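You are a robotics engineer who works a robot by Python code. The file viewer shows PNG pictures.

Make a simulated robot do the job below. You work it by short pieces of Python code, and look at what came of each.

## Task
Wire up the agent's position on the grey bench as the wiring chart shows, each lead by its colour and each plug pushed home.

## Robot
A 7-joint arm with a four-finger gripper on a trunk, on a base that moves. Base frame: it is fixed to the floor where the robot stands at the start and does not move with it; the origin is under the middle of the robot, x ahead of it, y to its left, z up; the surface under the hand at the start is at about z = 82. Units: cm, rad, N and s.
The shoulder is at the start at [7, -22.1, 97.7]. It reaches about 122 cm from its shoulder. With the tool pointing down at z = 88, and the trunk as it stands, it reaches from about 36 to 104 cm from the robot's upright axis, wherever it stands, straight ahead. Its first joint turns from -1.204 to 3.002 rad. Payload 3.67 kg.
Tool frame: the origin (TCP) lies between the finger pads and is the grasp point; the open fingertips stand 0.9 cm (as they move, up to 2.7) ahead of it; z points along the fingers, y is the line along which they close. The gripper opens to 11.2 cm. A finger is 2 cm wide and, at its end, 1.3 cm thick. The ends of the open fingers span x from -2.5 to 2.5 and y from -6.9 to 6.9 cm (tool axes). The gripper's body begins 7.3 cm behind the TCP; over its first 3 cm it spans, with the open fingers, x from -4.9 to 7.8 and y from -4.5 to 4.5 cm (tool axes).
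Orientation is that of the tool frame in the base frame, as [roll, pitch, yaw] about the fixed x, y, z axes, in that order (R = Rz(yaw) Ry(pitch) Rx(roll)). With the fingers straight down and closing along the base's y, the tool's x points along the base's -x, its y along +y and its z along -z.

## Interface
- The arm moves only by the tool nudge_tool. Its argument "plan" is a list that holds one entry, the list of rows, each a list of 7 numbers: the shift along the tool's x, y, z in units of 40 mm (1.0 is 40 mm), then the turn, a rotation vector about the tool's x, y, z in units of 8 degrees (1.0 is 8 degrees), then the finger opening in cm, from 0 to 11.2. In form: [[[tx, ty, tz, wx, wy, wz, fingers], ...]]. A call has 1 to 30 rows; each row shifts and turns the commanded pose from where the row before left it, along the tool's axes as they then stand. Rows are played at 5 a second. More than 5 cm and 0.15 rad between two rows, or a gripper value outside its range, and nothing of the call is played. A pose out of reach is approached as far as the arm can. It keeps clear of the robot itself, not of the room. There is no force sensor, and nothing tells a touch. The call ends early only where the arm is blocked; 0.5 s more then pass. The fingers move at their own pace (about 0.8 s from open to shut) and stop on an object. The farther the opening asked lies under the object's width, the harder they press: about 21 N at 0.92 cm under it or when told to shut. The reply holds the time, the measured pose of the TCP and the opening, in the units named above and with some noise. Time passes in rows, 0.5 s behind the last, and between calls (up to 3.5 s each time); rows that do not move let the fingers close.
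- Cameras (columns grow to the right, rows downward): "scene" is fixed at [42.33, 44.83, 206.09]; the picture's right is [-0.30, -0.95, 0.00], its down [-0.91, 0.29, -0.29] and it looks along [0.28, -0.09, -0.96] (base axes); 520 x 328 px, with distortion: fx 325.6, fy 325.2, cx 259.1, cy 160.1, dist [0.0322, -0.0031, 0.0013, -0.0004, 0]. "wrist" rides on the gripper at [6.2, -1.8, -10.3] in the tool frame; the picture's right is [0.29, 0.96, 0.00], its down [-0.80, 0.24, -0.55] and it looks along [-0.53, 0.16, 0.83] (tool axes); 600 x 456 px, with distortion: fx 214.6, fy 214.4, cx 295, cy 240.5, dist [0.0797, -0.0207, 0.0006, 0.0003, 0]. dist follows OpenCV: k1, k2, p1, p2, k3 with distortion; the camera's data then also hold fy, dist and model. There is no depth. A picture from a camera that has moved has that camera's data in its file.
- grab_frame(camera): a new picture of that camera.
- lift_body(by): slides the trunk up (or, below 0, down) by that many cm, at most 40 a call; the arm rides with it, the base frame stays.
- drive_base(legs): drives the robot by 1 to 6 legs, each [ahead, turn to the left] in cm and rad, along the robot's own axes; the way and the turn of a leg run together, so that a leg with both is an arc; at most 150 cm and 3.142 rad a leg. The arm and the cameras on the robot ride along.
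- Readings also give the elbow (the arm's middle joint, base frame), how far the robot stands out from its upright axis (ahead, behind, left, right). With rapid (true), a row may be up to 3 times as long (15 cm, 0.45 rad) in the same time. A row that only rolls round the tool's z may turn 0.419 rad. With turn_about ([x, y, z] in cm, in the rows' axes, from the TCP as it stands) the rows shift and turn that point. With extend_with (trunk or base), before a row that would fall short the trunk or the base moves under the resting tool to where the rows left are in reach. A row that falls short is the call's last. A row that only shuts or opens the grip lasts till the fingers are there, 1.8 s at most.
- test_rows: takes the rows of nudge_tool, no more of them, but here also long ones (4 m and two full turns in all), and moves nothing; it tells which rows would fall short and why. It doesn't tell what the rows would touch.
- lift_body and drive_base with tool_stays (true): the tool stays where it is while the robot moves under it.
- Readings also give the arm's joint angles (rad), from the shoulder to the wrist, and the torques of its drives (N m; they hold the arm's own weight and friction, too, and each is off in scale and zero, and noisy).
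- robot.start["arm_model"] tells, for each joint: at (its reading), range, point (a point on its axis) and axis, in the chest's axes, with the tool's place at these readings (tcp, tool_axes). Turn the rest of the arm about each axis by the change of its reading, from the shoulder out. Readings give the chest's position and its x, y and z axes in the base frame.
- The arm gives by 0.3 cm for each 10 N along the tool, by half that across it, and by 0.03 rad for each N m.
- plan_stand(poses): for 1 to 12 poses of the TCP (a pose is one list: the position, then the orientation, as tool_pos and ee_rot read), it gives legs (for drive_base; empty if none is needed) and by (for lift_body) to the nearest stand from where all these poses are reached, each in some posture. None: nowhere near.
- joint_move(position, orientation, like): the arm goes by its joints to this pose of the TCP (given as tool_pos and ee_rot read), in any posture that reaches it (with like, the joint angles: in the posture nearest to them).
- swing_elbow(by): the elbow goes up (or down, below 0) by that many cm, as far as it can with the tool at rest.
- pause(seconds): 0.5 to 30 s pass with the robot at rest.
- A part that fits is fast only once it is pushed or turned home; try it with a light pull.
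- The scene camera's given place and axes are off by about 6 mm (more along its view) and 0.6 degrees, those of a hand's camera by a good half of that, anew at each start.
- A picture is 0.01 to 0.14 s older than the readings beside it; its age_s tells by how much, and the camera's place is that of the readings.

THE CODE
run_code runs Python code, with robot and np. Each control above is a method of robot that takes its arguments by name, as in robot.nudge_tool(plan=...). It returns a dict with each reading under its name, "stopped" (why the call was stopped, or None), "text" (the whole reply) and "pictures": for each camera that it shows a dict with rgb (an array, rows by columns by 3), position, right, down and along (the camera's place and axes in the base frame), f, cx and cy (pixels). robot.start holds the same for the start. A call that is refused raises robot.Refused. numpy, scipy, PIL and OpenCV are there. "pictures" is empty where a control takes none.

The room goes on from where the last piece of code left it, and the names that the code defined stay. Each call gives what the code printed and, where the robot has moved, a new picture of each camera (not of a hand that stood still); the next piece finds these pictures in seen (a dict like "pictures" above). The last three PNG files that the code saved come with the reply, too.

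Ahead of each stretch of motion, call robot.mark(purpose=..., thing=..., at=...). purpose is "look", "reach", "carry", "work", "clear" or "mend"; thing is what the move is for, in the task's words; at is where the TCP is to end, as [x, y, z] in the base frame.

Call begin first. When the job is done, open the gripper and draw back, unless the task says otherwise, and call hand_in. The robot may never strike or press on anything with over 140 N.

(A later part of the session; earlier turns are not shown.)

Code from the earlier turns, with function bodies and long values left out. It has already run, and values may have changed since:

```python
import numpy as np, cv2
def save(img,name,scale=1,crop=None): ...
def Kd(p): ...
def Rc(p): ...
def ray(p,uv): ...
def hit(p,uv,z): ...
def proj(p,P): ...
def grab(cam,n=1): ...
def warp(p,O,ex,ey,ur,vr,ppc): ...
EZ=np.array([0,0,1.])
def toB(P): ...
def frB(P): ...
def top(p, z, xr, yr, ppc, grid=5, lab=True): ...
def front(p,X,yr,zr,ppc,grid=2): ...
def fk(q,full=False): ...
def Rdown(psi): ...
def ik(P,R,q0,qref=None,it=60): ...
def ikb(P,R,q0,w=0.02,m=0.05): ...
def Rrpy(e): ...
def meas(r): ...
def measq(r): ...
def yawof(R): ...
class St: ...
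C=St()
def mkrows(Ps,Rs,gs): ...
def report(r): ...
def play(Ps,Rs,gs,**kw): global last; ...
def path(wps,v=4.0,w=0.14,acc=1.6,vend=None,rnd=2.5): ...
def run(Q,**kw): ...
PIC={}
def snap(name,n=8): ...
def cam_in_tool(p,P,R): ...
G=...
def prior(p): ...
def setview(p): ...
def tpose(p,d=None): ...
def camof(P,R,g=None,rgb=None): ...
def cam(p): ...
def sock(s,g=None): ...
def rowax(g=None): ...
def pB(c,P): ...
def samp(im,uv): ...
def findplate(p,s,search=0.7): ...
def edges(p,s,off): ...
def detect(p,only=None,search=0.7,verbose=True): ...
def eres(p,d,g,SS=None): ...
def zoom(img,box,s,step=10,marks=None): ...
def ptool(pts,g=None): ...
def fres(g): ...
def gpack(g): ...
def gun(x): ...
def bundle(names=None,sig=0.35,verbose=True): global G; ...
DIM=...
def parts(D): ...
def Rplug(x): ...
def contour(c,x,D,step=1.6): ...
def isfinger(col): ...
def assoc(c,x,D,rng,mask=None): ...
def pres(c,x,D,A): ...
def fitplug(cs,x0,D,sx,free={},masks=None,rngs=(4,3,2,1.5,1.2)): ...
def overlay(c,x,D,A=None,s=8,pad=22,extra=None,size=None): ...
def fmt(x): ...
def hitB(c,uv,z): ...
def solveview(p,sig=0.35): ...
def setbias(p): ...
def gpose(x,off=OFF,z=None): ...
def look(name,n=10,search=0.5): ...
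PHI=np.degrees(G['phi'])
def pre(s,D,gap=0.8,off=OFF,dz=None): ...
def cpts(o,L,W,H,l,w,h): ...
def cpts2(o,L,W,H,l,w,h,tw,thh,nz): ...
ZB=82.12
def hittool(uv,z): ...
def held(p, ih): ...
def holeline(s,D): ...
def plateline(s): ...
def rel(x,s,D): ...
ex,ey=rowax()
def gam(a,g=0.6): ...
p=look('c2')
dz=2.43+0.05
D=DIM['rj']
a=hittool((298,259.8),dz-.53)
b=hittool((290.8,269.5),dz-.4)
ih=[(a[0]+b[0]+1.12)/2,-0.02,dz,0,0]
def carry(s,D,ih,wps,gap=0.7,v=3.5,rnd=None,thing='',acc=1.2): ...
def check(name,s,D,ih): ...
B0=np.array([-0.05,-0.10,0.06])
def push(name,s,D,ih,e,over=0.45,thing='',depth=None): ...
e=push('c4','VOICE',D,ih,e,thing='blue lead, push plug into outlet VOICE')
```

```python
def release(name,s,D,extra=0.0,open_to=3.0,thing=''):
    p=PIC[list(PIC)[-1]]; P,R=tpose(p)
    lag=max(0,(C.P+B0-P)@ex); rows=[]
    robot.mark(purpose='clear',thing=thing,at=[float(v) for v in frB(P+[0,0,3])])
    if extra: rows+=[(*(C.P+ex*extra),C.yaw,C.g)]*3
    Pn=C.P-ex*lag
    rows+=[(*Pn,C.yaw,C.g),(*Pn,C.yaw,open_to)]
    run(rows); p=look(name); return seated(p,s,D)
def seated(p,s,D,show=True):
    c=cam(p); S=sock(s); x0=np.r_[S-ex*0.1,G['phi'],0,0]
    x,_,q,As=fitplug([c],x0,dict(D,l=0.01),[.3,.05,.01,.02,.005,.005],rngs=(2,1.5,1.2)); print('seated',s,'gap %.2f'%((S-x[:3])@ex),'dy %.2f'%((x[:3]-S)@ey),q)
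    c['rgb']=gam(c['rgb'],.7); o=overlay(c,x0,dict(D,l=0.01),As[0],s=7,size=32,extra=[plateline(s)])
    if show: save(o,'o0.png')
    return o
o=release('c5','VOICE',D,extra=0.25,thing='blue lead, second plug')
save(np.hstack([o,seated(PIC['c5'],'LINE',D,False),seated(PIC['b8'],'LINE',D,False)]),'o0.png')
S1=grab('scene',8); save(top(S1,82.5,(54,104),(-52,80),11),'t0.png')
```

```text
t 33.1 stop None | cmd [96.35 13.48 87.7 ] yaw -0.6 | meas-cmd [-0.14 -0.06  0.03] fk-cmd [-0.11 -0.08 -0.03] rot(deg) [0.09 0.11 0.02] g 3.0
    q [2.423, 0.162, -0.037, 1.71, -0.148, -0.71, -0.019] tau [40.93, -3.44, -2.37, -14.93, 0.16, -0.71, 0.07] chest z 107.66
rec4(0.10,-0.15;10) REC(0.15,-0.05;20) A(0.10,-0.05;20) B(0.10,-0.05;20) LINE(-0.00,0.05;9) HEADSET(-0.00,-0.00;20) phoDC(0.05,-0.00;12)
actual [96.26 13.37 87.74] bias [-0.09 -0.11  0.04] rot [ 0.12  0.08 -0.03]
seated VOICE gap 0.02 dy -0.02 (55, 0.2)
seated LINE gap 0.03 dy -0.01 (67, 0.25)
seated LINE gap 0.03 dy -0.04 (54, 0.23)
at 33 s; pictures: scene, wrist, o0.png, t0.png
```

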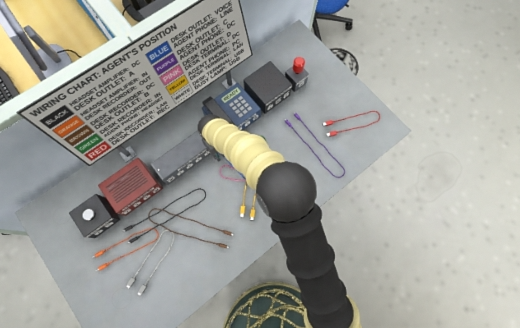

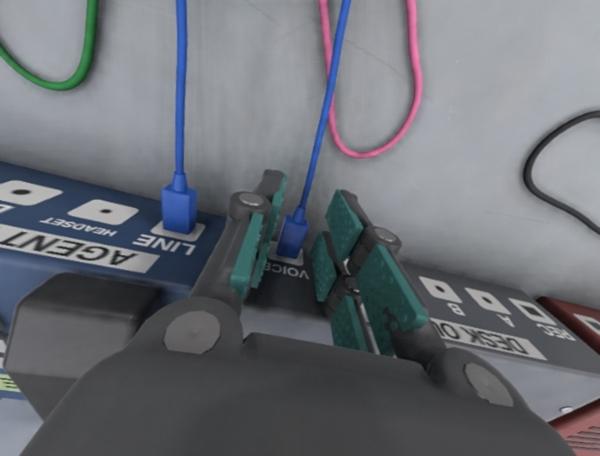

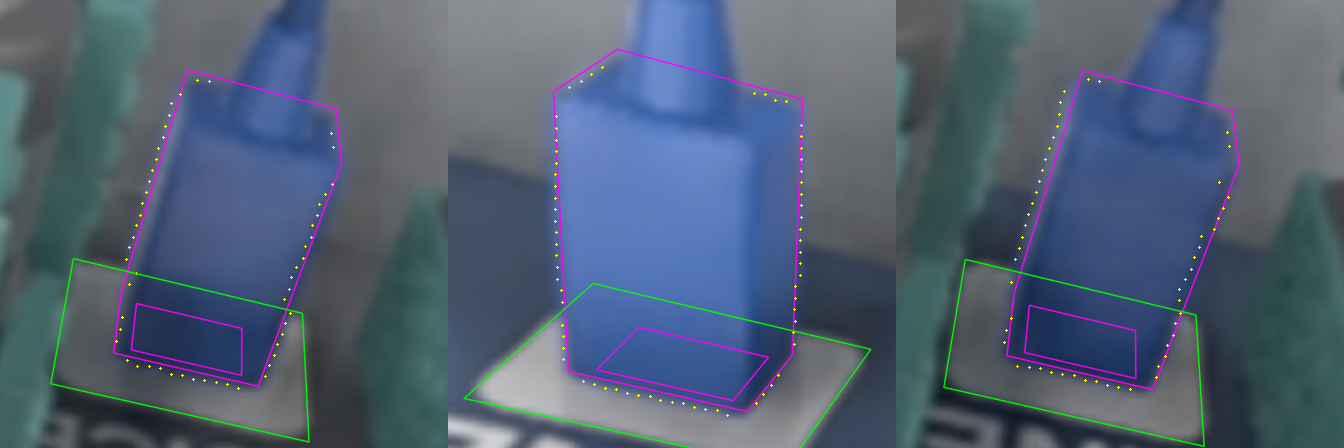

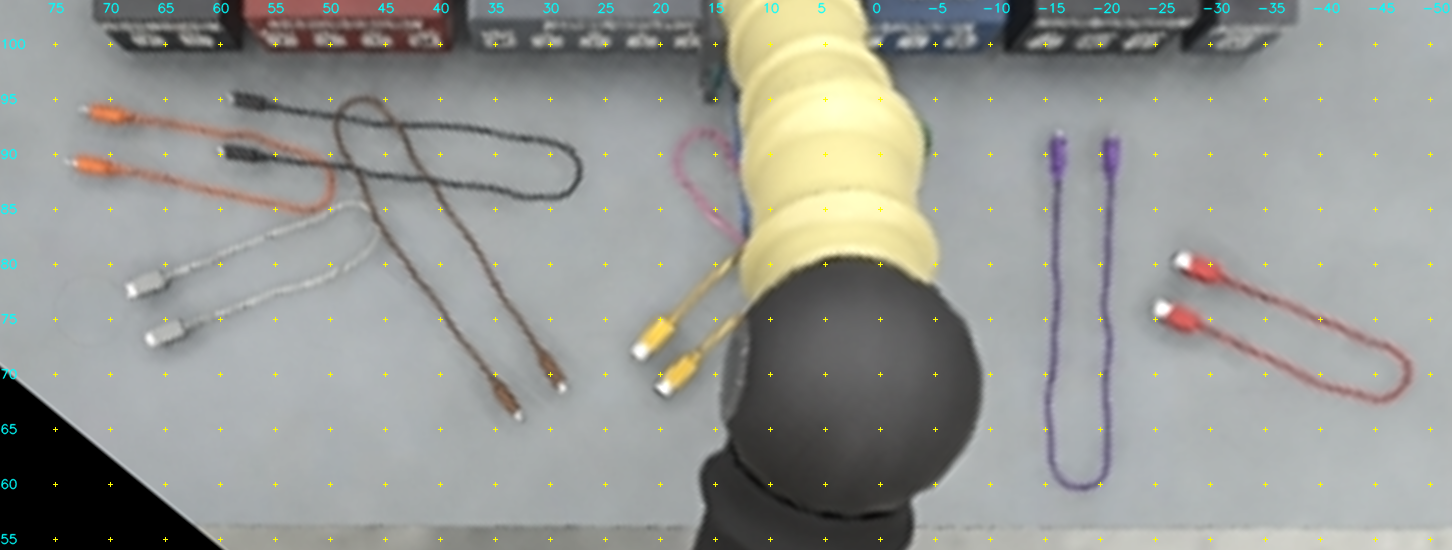

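```python
def test(wps,**kw):
    Q=path(wps,**kw); Q=Q[np.unique(np.r_[np.linspace(0,len(Q)-1,min(30,len(Q))).round().astype(int)])]
    r=robot.test_rows(plan=[mkrows(Q[:,:3],[Rdown(np.radians(a)) for a in Q[:,3]],Q[:,4])]); print(len(Q),r['text'])
W=[(95.3,13.4,91.5,PHI),(80,12,94,80),(69.5,10.3,91,150)]
test(W+[(67.9,11.2,85,150)])
robot.mark(purpose='reach',thing='green lead, first plug',at=[float(v) for v in frB([67.9,11.2,85])])
r=run(path(W,v=4.5,w=0.145,acc=1.6,rnd=[2,6]))
p=look('d0'); save(top(cam(p),82.5,(56,86),(-12,30),24),'t0.png')
```

```text
23 every row is in reach
t 37.8 stop None | cmd [69.5 10.3 91. ] yaw 150.0 | meas-cmd [-0.17  0.02 -0.14] fk-cmd [-0.1  -0.02 -0.1 ] rot(deg) [-0.21 -0.07  0.07] g 3.0
    q [2.869, 0.773, 0.063, 2.342, -1.121, -0.874, -1.88] tau [19.69, -19.94, 7.5, -8.37, 0.13, -0.73, 0.43] chest z 107.66

actual [69.35 10.21 90.95] bias [-0.15 -0.09 -0.05] rot [-0.24 -0.08  0.06]
at 38 s; pictures: scene, wrist, t0.png
```

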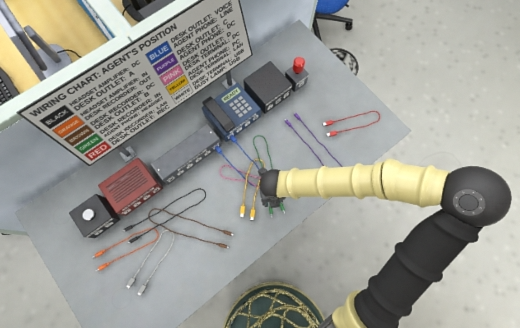

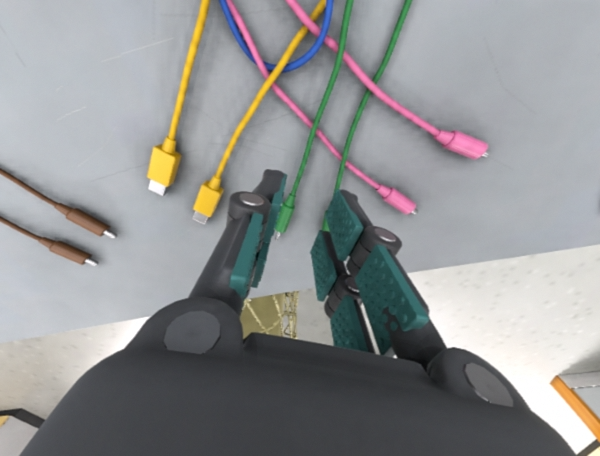

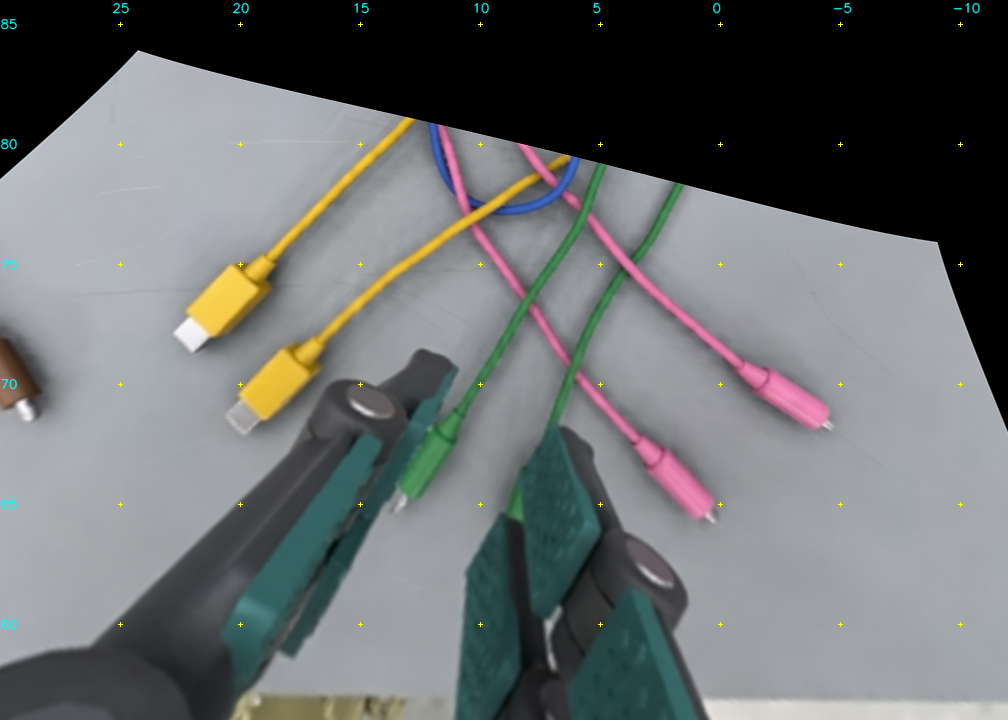

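```python
def guess(c,front_uv,rear_uv,D):
    z=ZB+D['H']/2; a=hitB(c,front_uv,z); b=hitB(c,rear_uv,z); return np.r_[a,np.arctan2(*(a-b)[1::-1]),0,0]
def guessB(X,Y,yaw,D): return np.array([X,Y,ZB+D['H']/2,np.radians(yaw),0,0])
SX=[.4,.4,.01,.12,.005,.005]
c=cam(p); DIM['jack']=dict(kind='cyl',L=2.7,W=1.2,H=1.2,l=1.0,w=0.35,h=0.35)
x,D,q,As=fitplug([c],guessB(65.75,12.85,148,DIM['jack']),DIM['jack'],SX,dict(L=.2,W=.1),rngs=(3,2,1.5,1.2)); print(fmt(x),D,q); xg=x
o1=overlay(c,x,D,As[0],pad=8)
x,D,q,As=fitplug([c],guessB(68.7,-4.0,-123,DIM['dc']),DIM['dc'],SX,dict(L=.2,W=.1),rngs=(4,3,2,1.5,1.2)); print(fmt(x),D,q)
o2=overlay(c,x,D,As[0],pad=8)
x,D,q,As=fitplug([c],guessB(65.0,0.9,-136,DIM['dc']),DIM['dc'],SX,dict(L=.2,W=.1),rngs=(4,3,2,1.5,1.2)); print(fmt(x),D,q)
save(np.hstack([o1,o2,overlay(c,x,D,As[0],pad=8)]),'o0.png')
```

```text
X 65.80 Y 12.89 Z 82.72 yaw 146.4 pitch -0.0 roll -0.0 {'kind': 'cyl', 'L': np.float64(2.5704711090358976), 'W': np.float64(1.1775047256989521), 'H': 1.2, 'l': 1.0, 'w': 0.35, 'h': 0.35} (59, 0.21)
X 68.81 Y -3.81 Z 82.72 yaw -122.7 pitch -0.0 roll 0.0 {'kind': 'cyl', 'L': np.float64(2.4222940211700505), 'W': np.float64(1.196543546254818), 'H': 1.2, 'l': 0.9, 'w': 0.55, 'h': 0.55} (57, 0.18)
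X 65.12 Y 0.92 Z 82.72 yaw -135.0 pitch -0.1 roll 0.0 {'kind': 'cyl', 'L': np.float64(2.473778718789599), 'W': np.float64(1.1741681607045522), 'H': 1.2, 'l': 0.9, 'w': 0.55, 'h': 0.55} (59, 0.23)
at 38 s; pictures: o0.png
```

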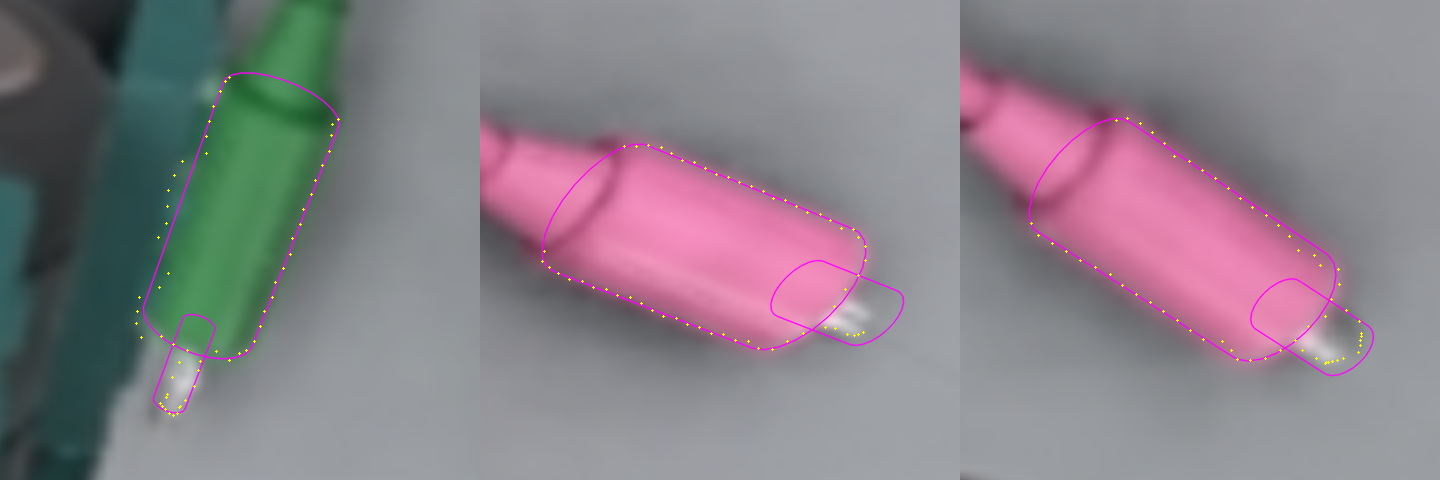

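```python
DIM['dc'].update(L=2.55,l=0.85); DIM['jack'].update(L=2.55,l=1.1)
def descend(x,name,off=2.9,g=2.8,close=True,z=None,bias=None):
    b=C.b if bias is None else bias
    t=gpose(x,off,z)-b; a=np.degrees(x[3]); a+=360*np.round((C.yaw-a)/360)
    Q=path([(t[0],t[1],min(C.P[2],t[2]+2.5),a,g),(*t,a,g)],v=2.2,acc=1.0,vend=0.45,rnd=1.5)
    if close: Q=np.vstack([Q,Q[-1],np.r_[Q[-1,:4],0.2]])
    run(Q); p=look(name)
    save(zoom(gam(p['rgb'],.75),(260,190,335,285),7),'z0.png'); return p
xg[3]=np.radians(147.8); ZG=ZB+2.8
p=descend(xg,'d1')
```

```text
t 39.6 stop None | cmd [68.41 11.43 84.97] yaw 147.8 | meas-cmd [ 0.18 -0.02  0.16] fk-cmd [-0.03  0.09  0.12] rot(deg) [ 0.06  0.16 -0.02] g 1.29
    q [2.742, 0.731, 0.051, 2.374, -1.236, -0.737, -1.735] tau [22.5, -17.53, 5.68, -6.59, -0.03, -0.6, 0.38] chest z 107.66

actual [68.48 11.41 85.12] bias [ 0.08 -0.02  0.15] rot [-0.    0.11  0.02]
at 40 s; pictures: scene, wrist, z0.png
```

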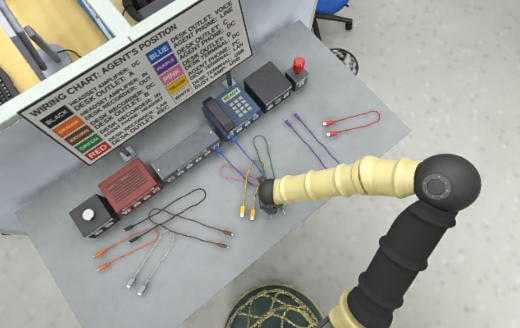

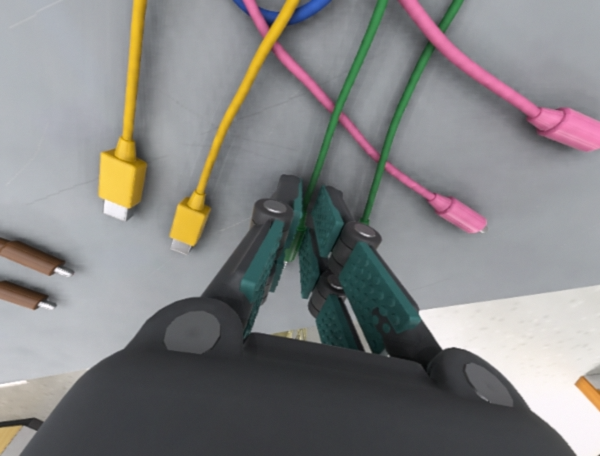

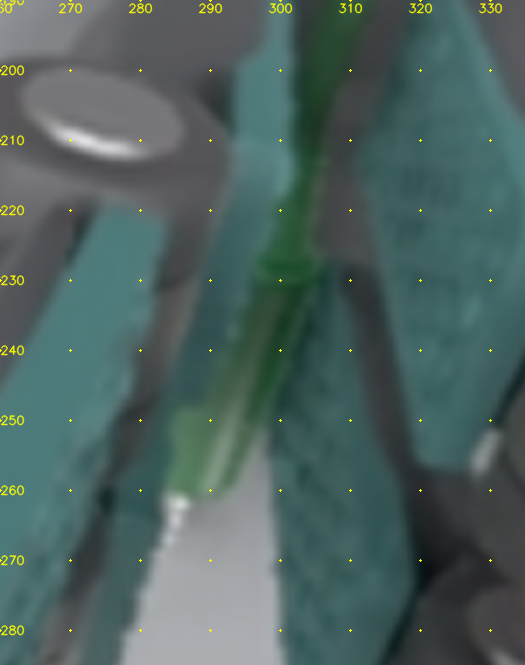

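```python
D=DIM['jack']; dz=tpose(p)[0][2]-ZB-0.6+0.03
a=hittool((286.7,260.8),dz-.6); print(dz,a,hittool((284,268),dz))
ih=[a[0],-0.01,dz,0,0]
c=cam(p); c['rgb']=gam(c['rgb'],.7); save(overlay(c,held(p,ih),D,s=8,size=36),'z0.png')
r=carry('HEADSET',D,ih,[(C.P[0]+0.5,C.P[1]-0.2,90.5,145),(77,7,94,80),(87,2.2,91,8)],rnd=[3,5,3,1.5],v=4,thing='green lead, first plug to phone HEADSET')
e=check('d2','HEADSET',D,ih)
```

```text
2.4254767313171683 [-3.08451283 -0.00595769  1.82547673] [-4.27865646  0.08688416  2.42547673]
t 45.2 stop None | cmd [94.28  1.94 87.49] yaw -0.6 | meas-cmd [-0.07 -0.07  0.18] fk-cmd [ 0.07 -0.1   0.15] rot(deg) [ 0.09 -0.23  0.02] g 1.29
    q [2.449, 0.312, -0.124, 1.696, -0.236, -0.721, -0.117] tau [37.98, -10.54, -1.14, -13.76, 0.0, -0.46, 0.04] chest z 107.73
A(0.15,-0.00;14) B(0.15,-0.00;20) C(0.15,-0.00;20) D(0.15,-0.00;20) phoDC(0.05,-0.00;10) PC(0.10,-0.00;20) terDC(0.10,0.05;15)
actual [94.24  1.75 87.67] bias [-0.03 -0.19  0.19] rot [ 0.01 -0.2  -0.05]
tip-socket [-0.67 -0.1   0.14] yaw -0.6
at 45 s; pictures: scene, wrist, z0.png, o0.png
```

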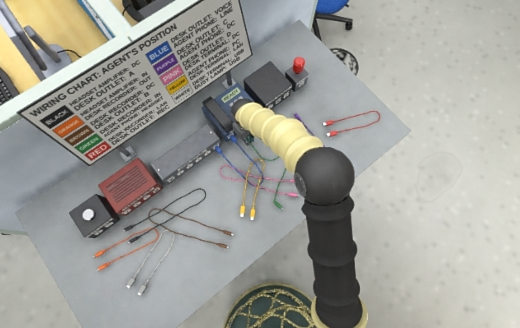

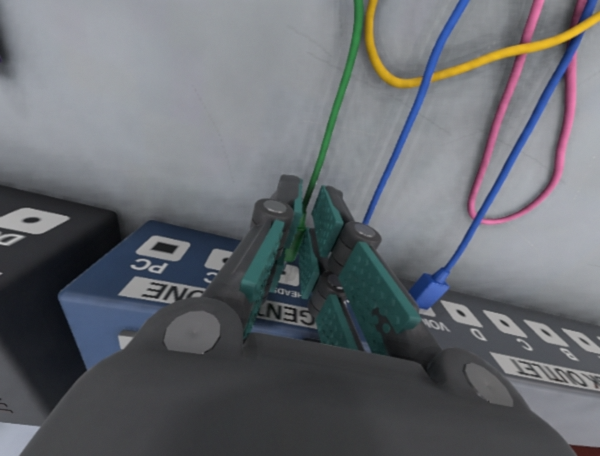

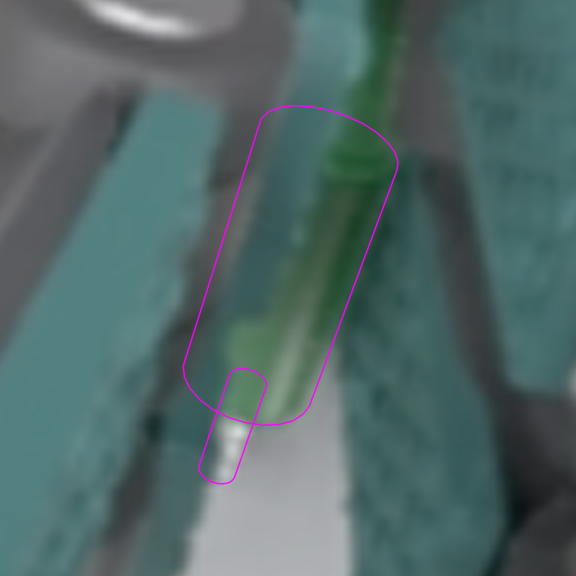

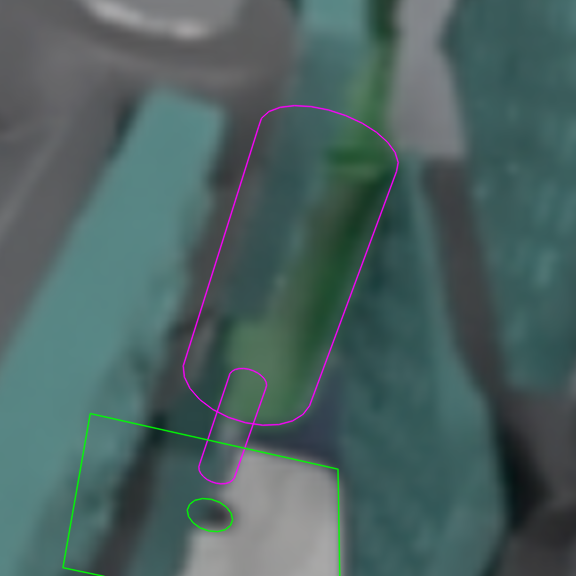

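```python
e=push('d3','HEADSET',D,ih,e,depth=0.55,over=-0.55,thing='green lead, push plug into phone HEADSET')
```

```text
t 46.5 stop None | cmd [95.5   2.03 87.34] yaw -0.6 | meas-cmd [-0.81 -0.29  0.09] fk-cmd [-0.85  0.01  0.12] rot(deg) [0.04 1.03 0.08] g 1.24
    q [2.428, 0.309, -0.115, 1.665, -0.232, -0.756, -0.119] tau [43.06, -13.17, 2.38, -24.79, 0.53, 4.28, 0.27] chest z 107.71
A(0.10,-0.20;11) B(0.15,-0.10;20) C(0.15,-0.10;20) D(0.10,-0.10;20) phoDC(-0.00,-0.05;11) PC(0.05,-0.05;20) terDC(0.10,-0.05;12)
actual [94.69  1.81 87.49] bias [-0.81 -0.22  0.15] rot [0.12 1.07 0.01]
tip-socket [-0.28 -0.02 -0.13] yaw -0.6
push force ~20.3 N
at 46 s; pictures: scene, wrist, o0.png
```

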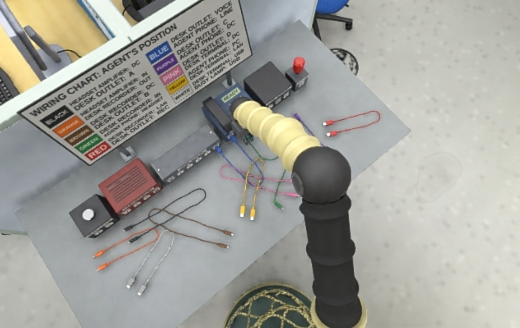

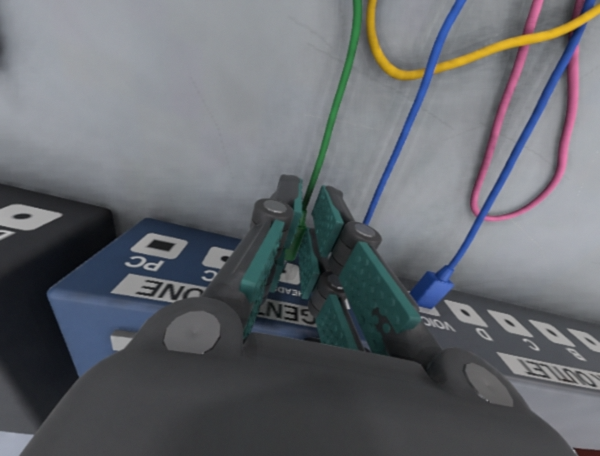

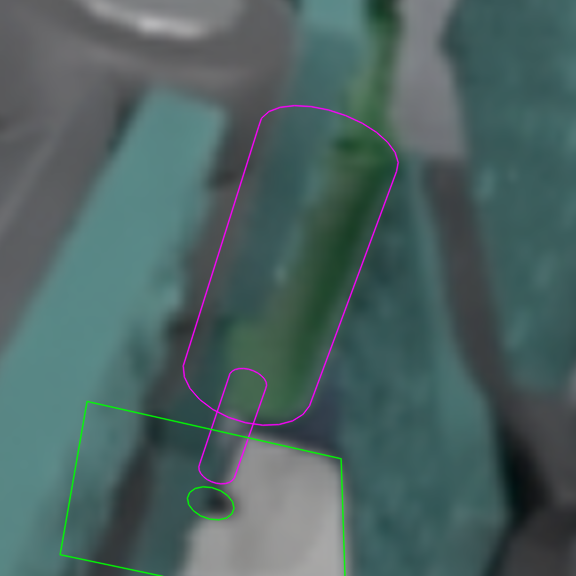

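```python
bx=(270,240,305,282)
save(np.hstack([zoom(gam(PIC[k]['rgb'],.6),bx,14,step=5) for k in('d1','d2','d3')]),'z0.png')
save(np.hstack([zoom(PIC['d0']['rgb'],(268,218,296,246),16,step=5),zoom(PIC['d1']['rgb'],(35,250,85,320),6.4,step=5),zoom(PIC['d1']['rgb'],(465,210,493,238),16,step=5)]),'z1.png')
```

```text
at 46 s; pictures: z0.png, z1.png
```

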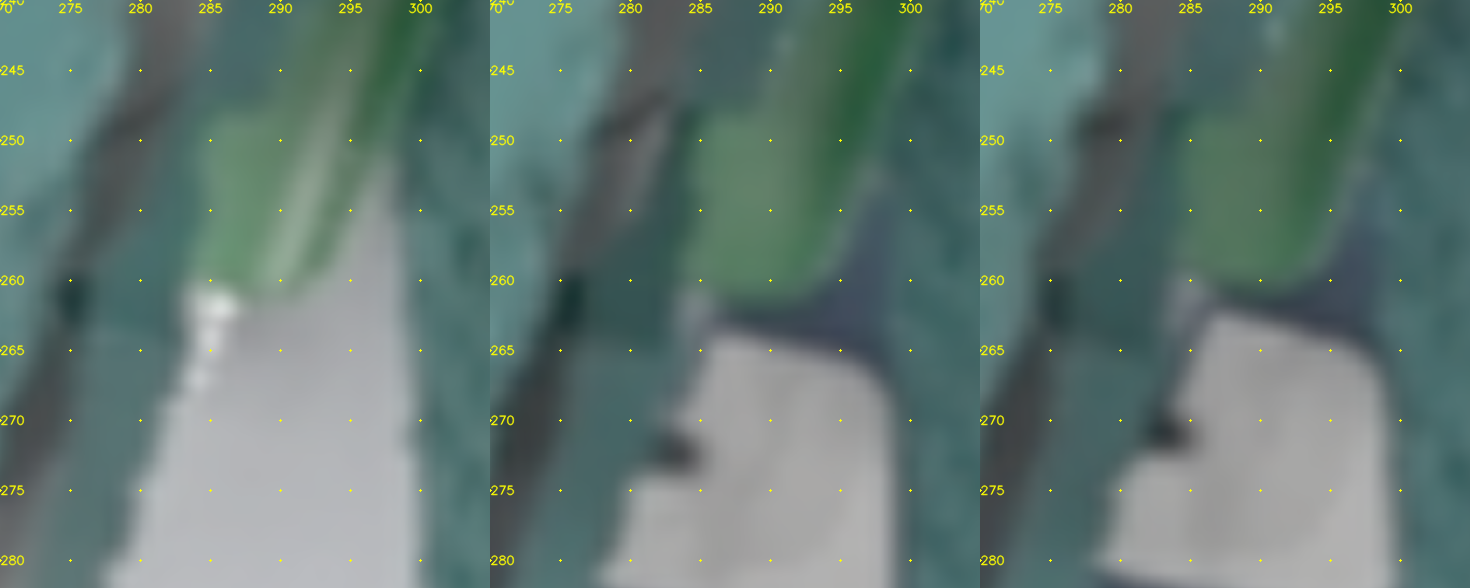

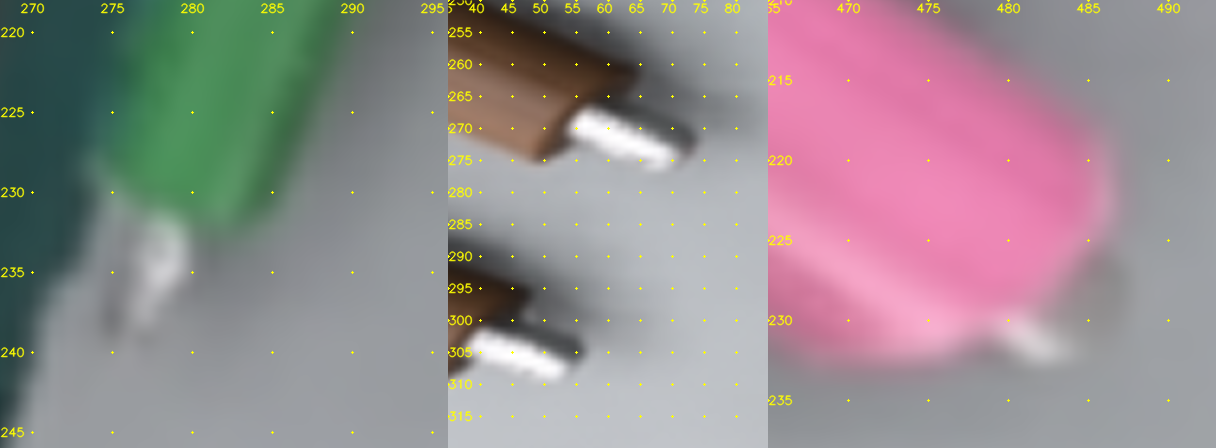

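```python
p=PIC['d3']; c=cam(p); P,R=tpose(p); S=sock('HEADSET')
def hitplate(c,uv,s):
    o=toB(c['position']); d=toB(ray(c,uv)[0]); return o+d*((sock(s)-o)@ex)/(d@ex)
for uv in [(283,269),(283,269.7),(283,270.4),(283.3,271)]:
    T=hitplate(c,uv,'HEADSET'); print(uv,(T-S).round(2),'in tool',(R.T@(T-P)).round(2))
print('pin length from d0:',[np.linalg.norm(hitB(cam(PIC['d0']),uv,ZB+.6+.17)[:2]-xg[:2]).round(2) for uv in((275.8,240),(275.6,241))])
# pink plug seen from d0 and d1: checks the hand's height at the grip
for k in('d0','d1'):
    x,Dd,q,As=fitplug([cam(PIC[k])],guessB(65.12,0.92,-135,DIM['dc']),DIM['dc'],SX,rngs=(3,2,1.5,1.2)); print(k,fmt(x),q)
    x,Dd,q,As=fitplug([cam(PIC[k])],guessB(68.81,-3.81,-122.7,DIM['dc']),DIM['dc'],SX,rngs=(3,2,1.5,1.2)); print(k,fmt(x),q)
    x,Dd,q,As=fitplug([cam(PIC[k])],guessB(72.6,21.4,135,DIM['rj']),DIM['rj'],SX,rngs=(5,4,3,2,1.5,1.2)); print(k,fmt(x),q)
```

```text
(283, 269) [ 0.    0.05 -0.23] in tool [-4.47  0.05  2.51]
(283, 269.7) [ 0.    0.05 -0.15] in tool [-4.47  0.06  2.43]
(283, 270.4) [ 0.    0.05 -0.07] in tool [-4.47  0.06  2.35]
(283.3, 271) [ 0.    0.08 -0.01] in tool [-4.47  0.09  2.29]
pin length from d0: [np.float64(1.27), np.float64(1.39)]
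d0 X 65.13 Y 0.92 Z 82.72 yaw -134.9 pitch -0.1 roll 0.0 (58, 0.37)
d0 X 68.81 Y -3.81 Z 82.72 yaw -122.9 pitch -0.0 roll -0.0 (59, 0.18)
d0 X 72.62 Y 21.24 Z 82.65 yaw 136.0 pitch -0.2 roll 0.1 (67, 0.21)
d1 X 65.10 Y 0.96 Z 82.72 yaw -135.6 pitch -0.1 roll -0.0 (71, 0.17)
d1 X 68.79 Y -3.69 Z 82.73 yaw -123.8 pitch -0.1 roll -0.0 (59, 0.42)
d1 X 72.59 Y 21.27 Z 82.65 yaw 135.3 pitch -0.4 roll 0.1 (107, 0.26)
at 46 s; pictures: none, as the robot has not moved
```

```python
DIM['jack'].update(l=1.4); D=DIM['jack']; ih=[-3.07,-0.0,2.56,0,0]
robot.mark(purpose='mend',thing='green lead, realign plug at phone HEADSET',at=[float(v) for v in frB([94.7,1.8,87.7])])
P0=C.P.copy()
run([(*(P0-ex*0.6),C.yaw,C.g),(*(P0-ex*0.98+EZ*0.05),C.yaw,C.g),(*(P0-ex*1.0+EZ*0.24),C.yaw,C.g)])
e=check('d4','HEADSET',D,ih)
save(np.hstack([zoom(gam(PIC[k]['rgb'],.6),(270,215,310,282),9,step=5) for k in('d2','d3','d4')]),'z0.png')
```

```text
t 48.1 stop None | cmd [94.5   2.04 87.58] yaw -0.6 | meas-cmd [ 0.06 -0.07  0.12] fk-cmd [-0.05 -0.01  0.1 ] rot(deg) [ 0.03 -0.06 -0.03] g 1.24
    q [2.445, 0.309, -0.12, 1.688, -0.234, -0.728, -0.117] tau [38.54, -8.99, -0.29, -14.65, -0.09, -0.67, 0.18] chest z 107.69
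A(-0.05,0.05;14) B(-0.00,0.05;20) C(-0.00,0.05;20) D(-0.00,0.10;20) phoDC(0.05,0.10;11) PC(0.10,0.10;20) terDC(0.20,0.10;14)
actual [94.47  1.93 87.74] bias [-0.03 -0.11  0.16] rot [ 0.01 -0.04 -0.04]
tip-socket [-0.17  0.09  0.07] yaw -0.6
at 48 s; pictures: scene, wrist, o0.png, z0.png
```

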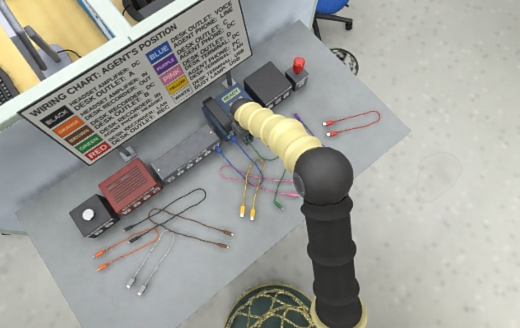

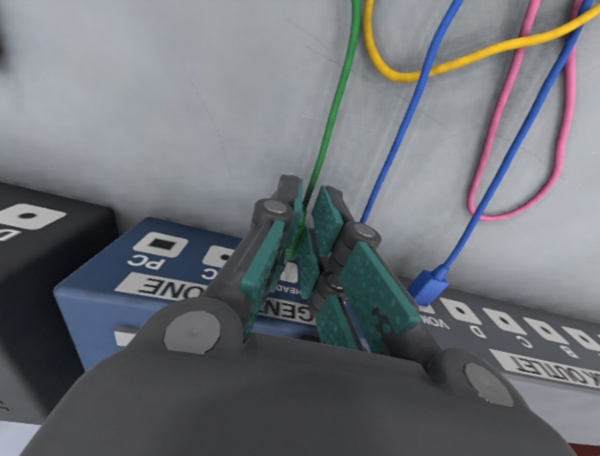

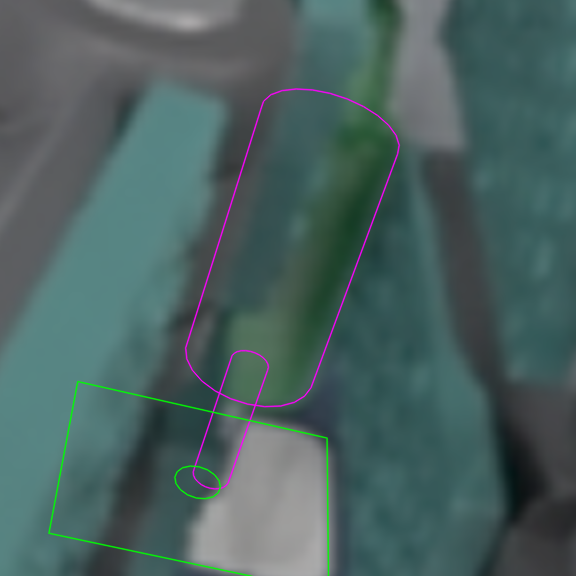

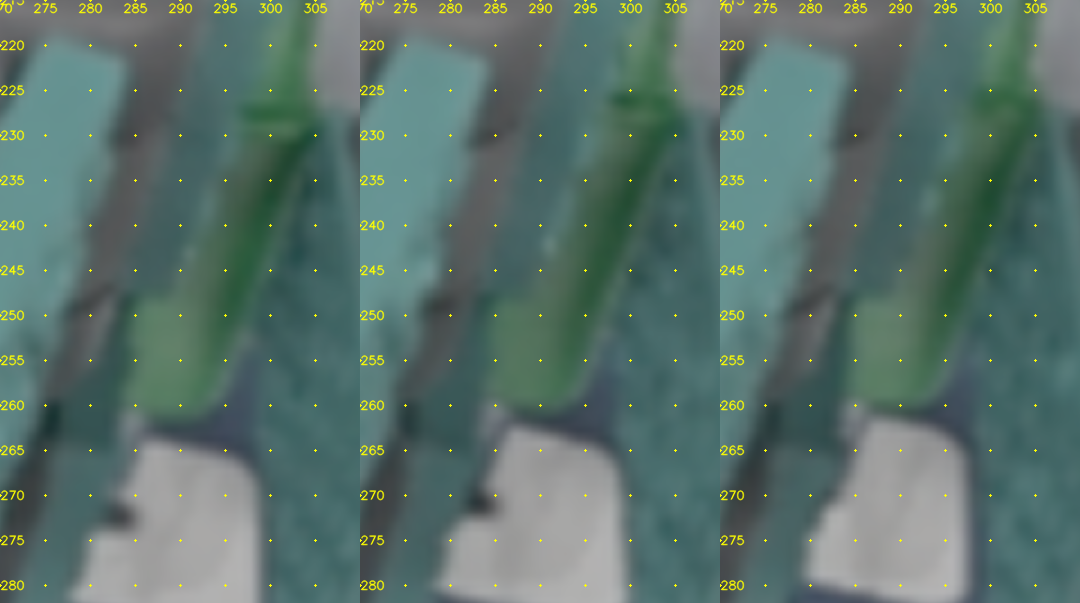

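```python
e2=e.copy(); e2[2]=0.03
P0=C.P-e2[1]*ey-e2[2]*EZ
robot.mark(purpose='work',thing='green lead, push plug into phone HEADSET',at=[float(v) for v in frB(P0+ex*1.5)])
run([(*(P0+ex*s),C.yaw,C.g) for s in (0.0,0.15,0.35,0.6)])
e=check('d5','HEADSET',D,ih)
```

```text
t 49.3 stop None | cmd [95.1   1.94 87.55] yaw -0.6 | meas-cmd [-0.04  0.02  0.09] fk-cmd [-0.15  0.01  0.1 ] rot(deg) [-0.09  0.23  0.02] g 1.24
    q [2.435, 0.307, -0.117, 1.67, -0.23, -0.742, -0.115] tau [41.47, -11.37, 1.63, -16.89, 0.77, 0.16, 0.14] chest z 107.69
A(-0.15,-0.10;11) B(-0.05,-0.05;20) C(-0.00,-0.05;20) D(-0.00,-0.05;20) phoDC(0.05,-0.00;12) PC(0.10,-0.00;20) terDC(0.15,-0.05;13)
actual [95.02  1.86 87.71] bias [-0.08 -0.08  0.16] rot [-0.01  0.22 -0.11]
tip-socket [0.37 0.03 0.01] yaw -0.7
at 49 s; pictures: scene, wrist, o0.png
```

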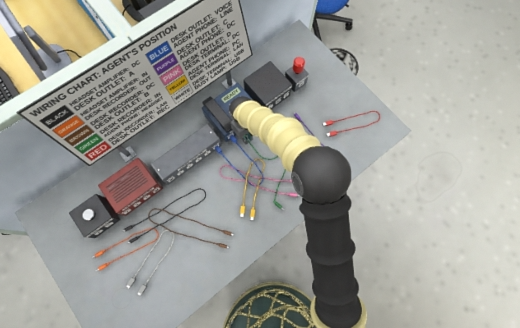

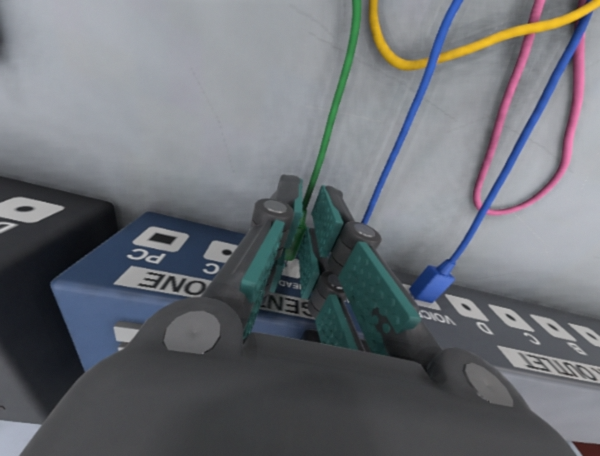

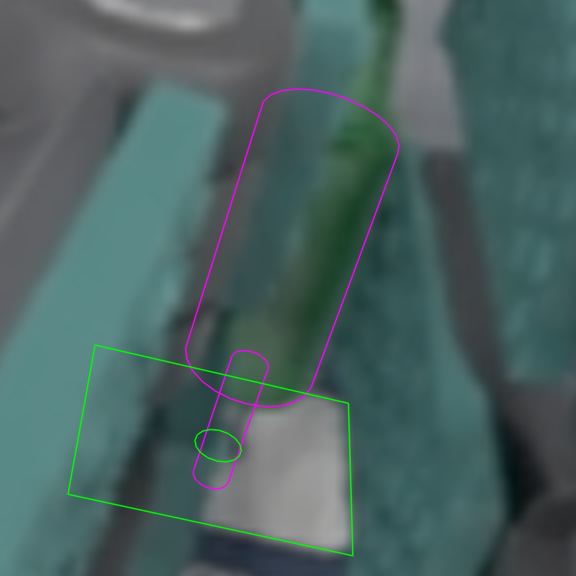

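```python
def home(name,s,D,ih,e,over=0.55):
    T=D['l']-e[0]+over-max(0,-(C.b-B0)@ex); n=int(np.ceil(T/0.33)); P0=C.P.copy()
    r=run([(*(P0+ex*T*(i+1)/n),C.yaw,C.g) for i in range(n)])
    e=check(name,s,D,ih); print('push force ~%.1f N'%((r['joint torques'][5]+0.7)/0.245)); return e
e=home('d6','HEADSET',D,ih,e)
```

```text
t 50.5 stop None | cmd [96.65  1.93 87.55] yaw -0.6 | meas-cmd [-0.61 -0.08  0.19] fk-cmd [-0.64 -0.03  0.16] rot(deg) [ 0.04  0.74 -0.15] g 1.24
    q [2.414, 0.305, -0.108, 1.632, -0.225, -0.768, -0.119] tau [41.19, -12.03, 3.56, -22.25, 1.01, 3.45, 0.33] chest z 107.67
B(-0.00,0.05;20) C(-0.00,0.05;20) D(-0.00,0.05;20) phoDC(-0.05,0.05;14) PC(-0.00,0.05;20) terDC(0.05,0.05;12)
actual [96.02  1.84 87.73] bias [-0.63 -0.08  0.18] rot [-0.01  0.68 -0.1 ]
tip-socket [ 1.35  0.02 -0.  ] yaw -0.7
push force ~16.9 N
at 51 s; pictures: scene, wrist, o0.png
```

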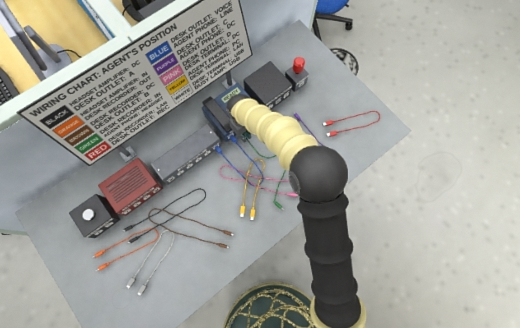

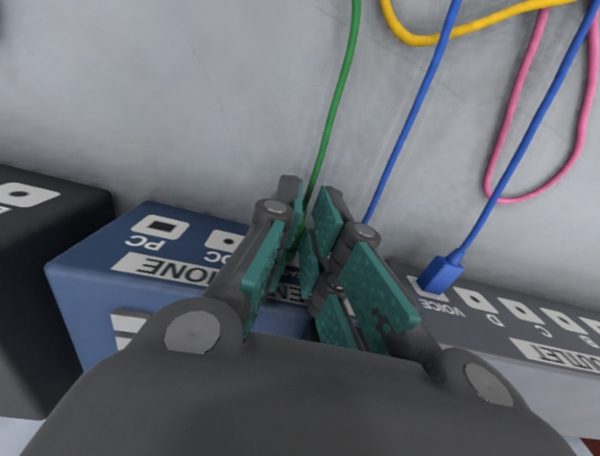

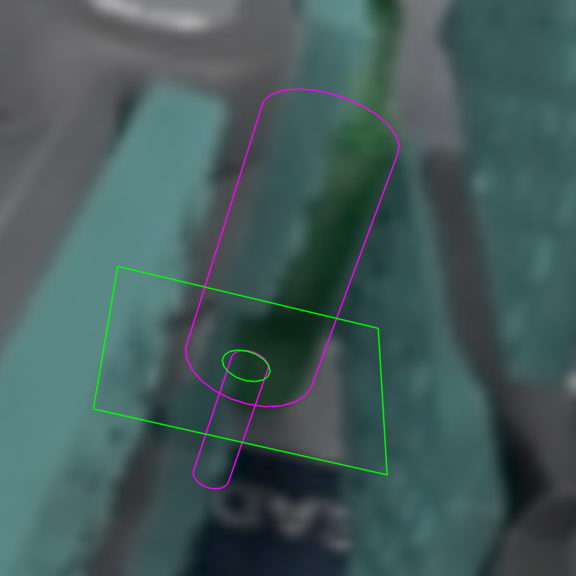

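```python
ZAX=82.57
o=release('d7','HEADSET',D,open_to=2.8,thing='green lead, first plug')
S1=grab('scene',8); save(top(S1,82.5,(54,104),(-40,40),14),'t0.png')
```

```text
t 51.6 stop None | cmd [96.07  1.93 87.55] yaw -0.6 | meas-cmd [ 0.12  0.06 -0.06] fk-cmd [-0.01 -0.08 -0.01] rot(deg) [ 0.09 -0.   -0.09] g 2.76
    q [2.419, 0.316, -0.101, 1.644, -0.246, -0.75, -0.103] tau [39.16, -10.89, -0.95, -14.8, 0.15, -0.81, 0.11] chest z 107.81
B(0.05,-0.00;20) C(0.05,-0.00;20) D(0.05,-0.00;20) PC(0.05,-0.00;20) terDC(0.10,-0.00;11)
actual [96.11  1.92 87.58] bias [ 0.04 -0.01  0.02] rot [ 0.01  0.   -0.07]
seated HEADSET gap -0.00 dy 0.02 (47, 0.24)
at 52 s; pictures: scene, wrist, o0.png, t0.png
```

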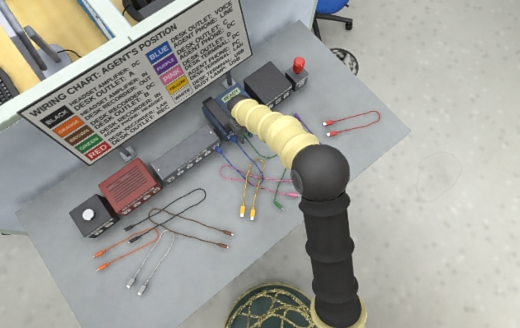

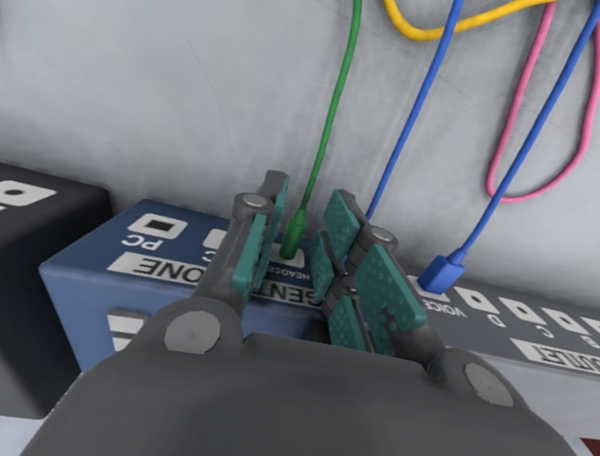

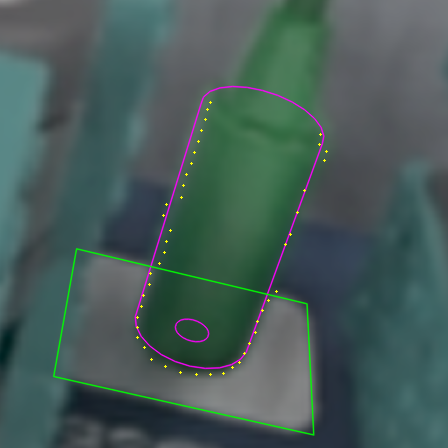

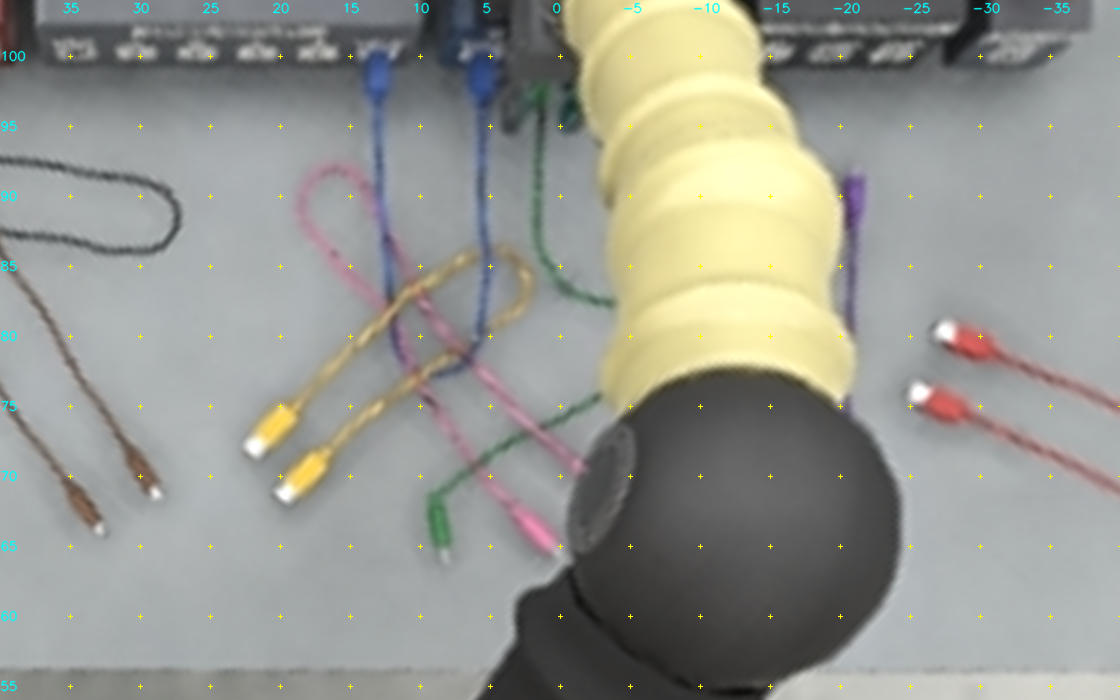

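```python
robot.mark(purpose='reach',thing='purple lead, first plug',at=[float(v) for v in frB([88,-16,85])])
r=run(path([(95.4,1.9,91.5,PHI),(86.5,-16,90.5,0)],v=4,acc=1.4,rnd=[2]))
p=look('e0'); c=cam(p); save(top(c,82.5,(74,102),(-34,8),24),'t0.png')
x,_,q,As=fitplug([c],guessB(90.9,-16.1,0,DIM['dc']),DIM['dc'],SX); print(fmt(x),q); xg=x
save(np.hstack([overlay(c,x,DIM['dc'],As[0],pad=8),cv2.resize(front(c,99.05,(-36,-8),(81,93),40,grid=0),(1120,480))]),'o0.png')
```

```text
t 53.6 stop None | cmd [ 86.5 -16.   90.5] yaw 0.0 | meas-cmd [-0.21  0.22  0.25] fk-cmd [-0.05  0.06  0.14] rot(deg) [ 0.15 -0.06 -0.16] g 2.76
    q [2.592, 0.522, -0.312, 1.674, -0.346, -0.792, -0.311] tau [31.69, -21.02, 1.77, -15.8, -0.07, -0.73, 0.37] chest z 107.82
B(0.15,-0.00;18) C(0.15,-0.00;20) D(0.15,-0.00;16) terDC(0.05,-0.00;20) lamp(-0.55,0.05;20)
actual [ 86.46 -15.89  90.59] bias [-0.04  0.11  0.09] rot [ 0.18 -0.09 -0.18]
X 91.01 Y -16.12 Z 82.72 yaw -0.4 pitch -0.0 roll 0.0 (59, 0.25)
at 54 s; pictures: scene, wrist, t0.png, o0.png
```

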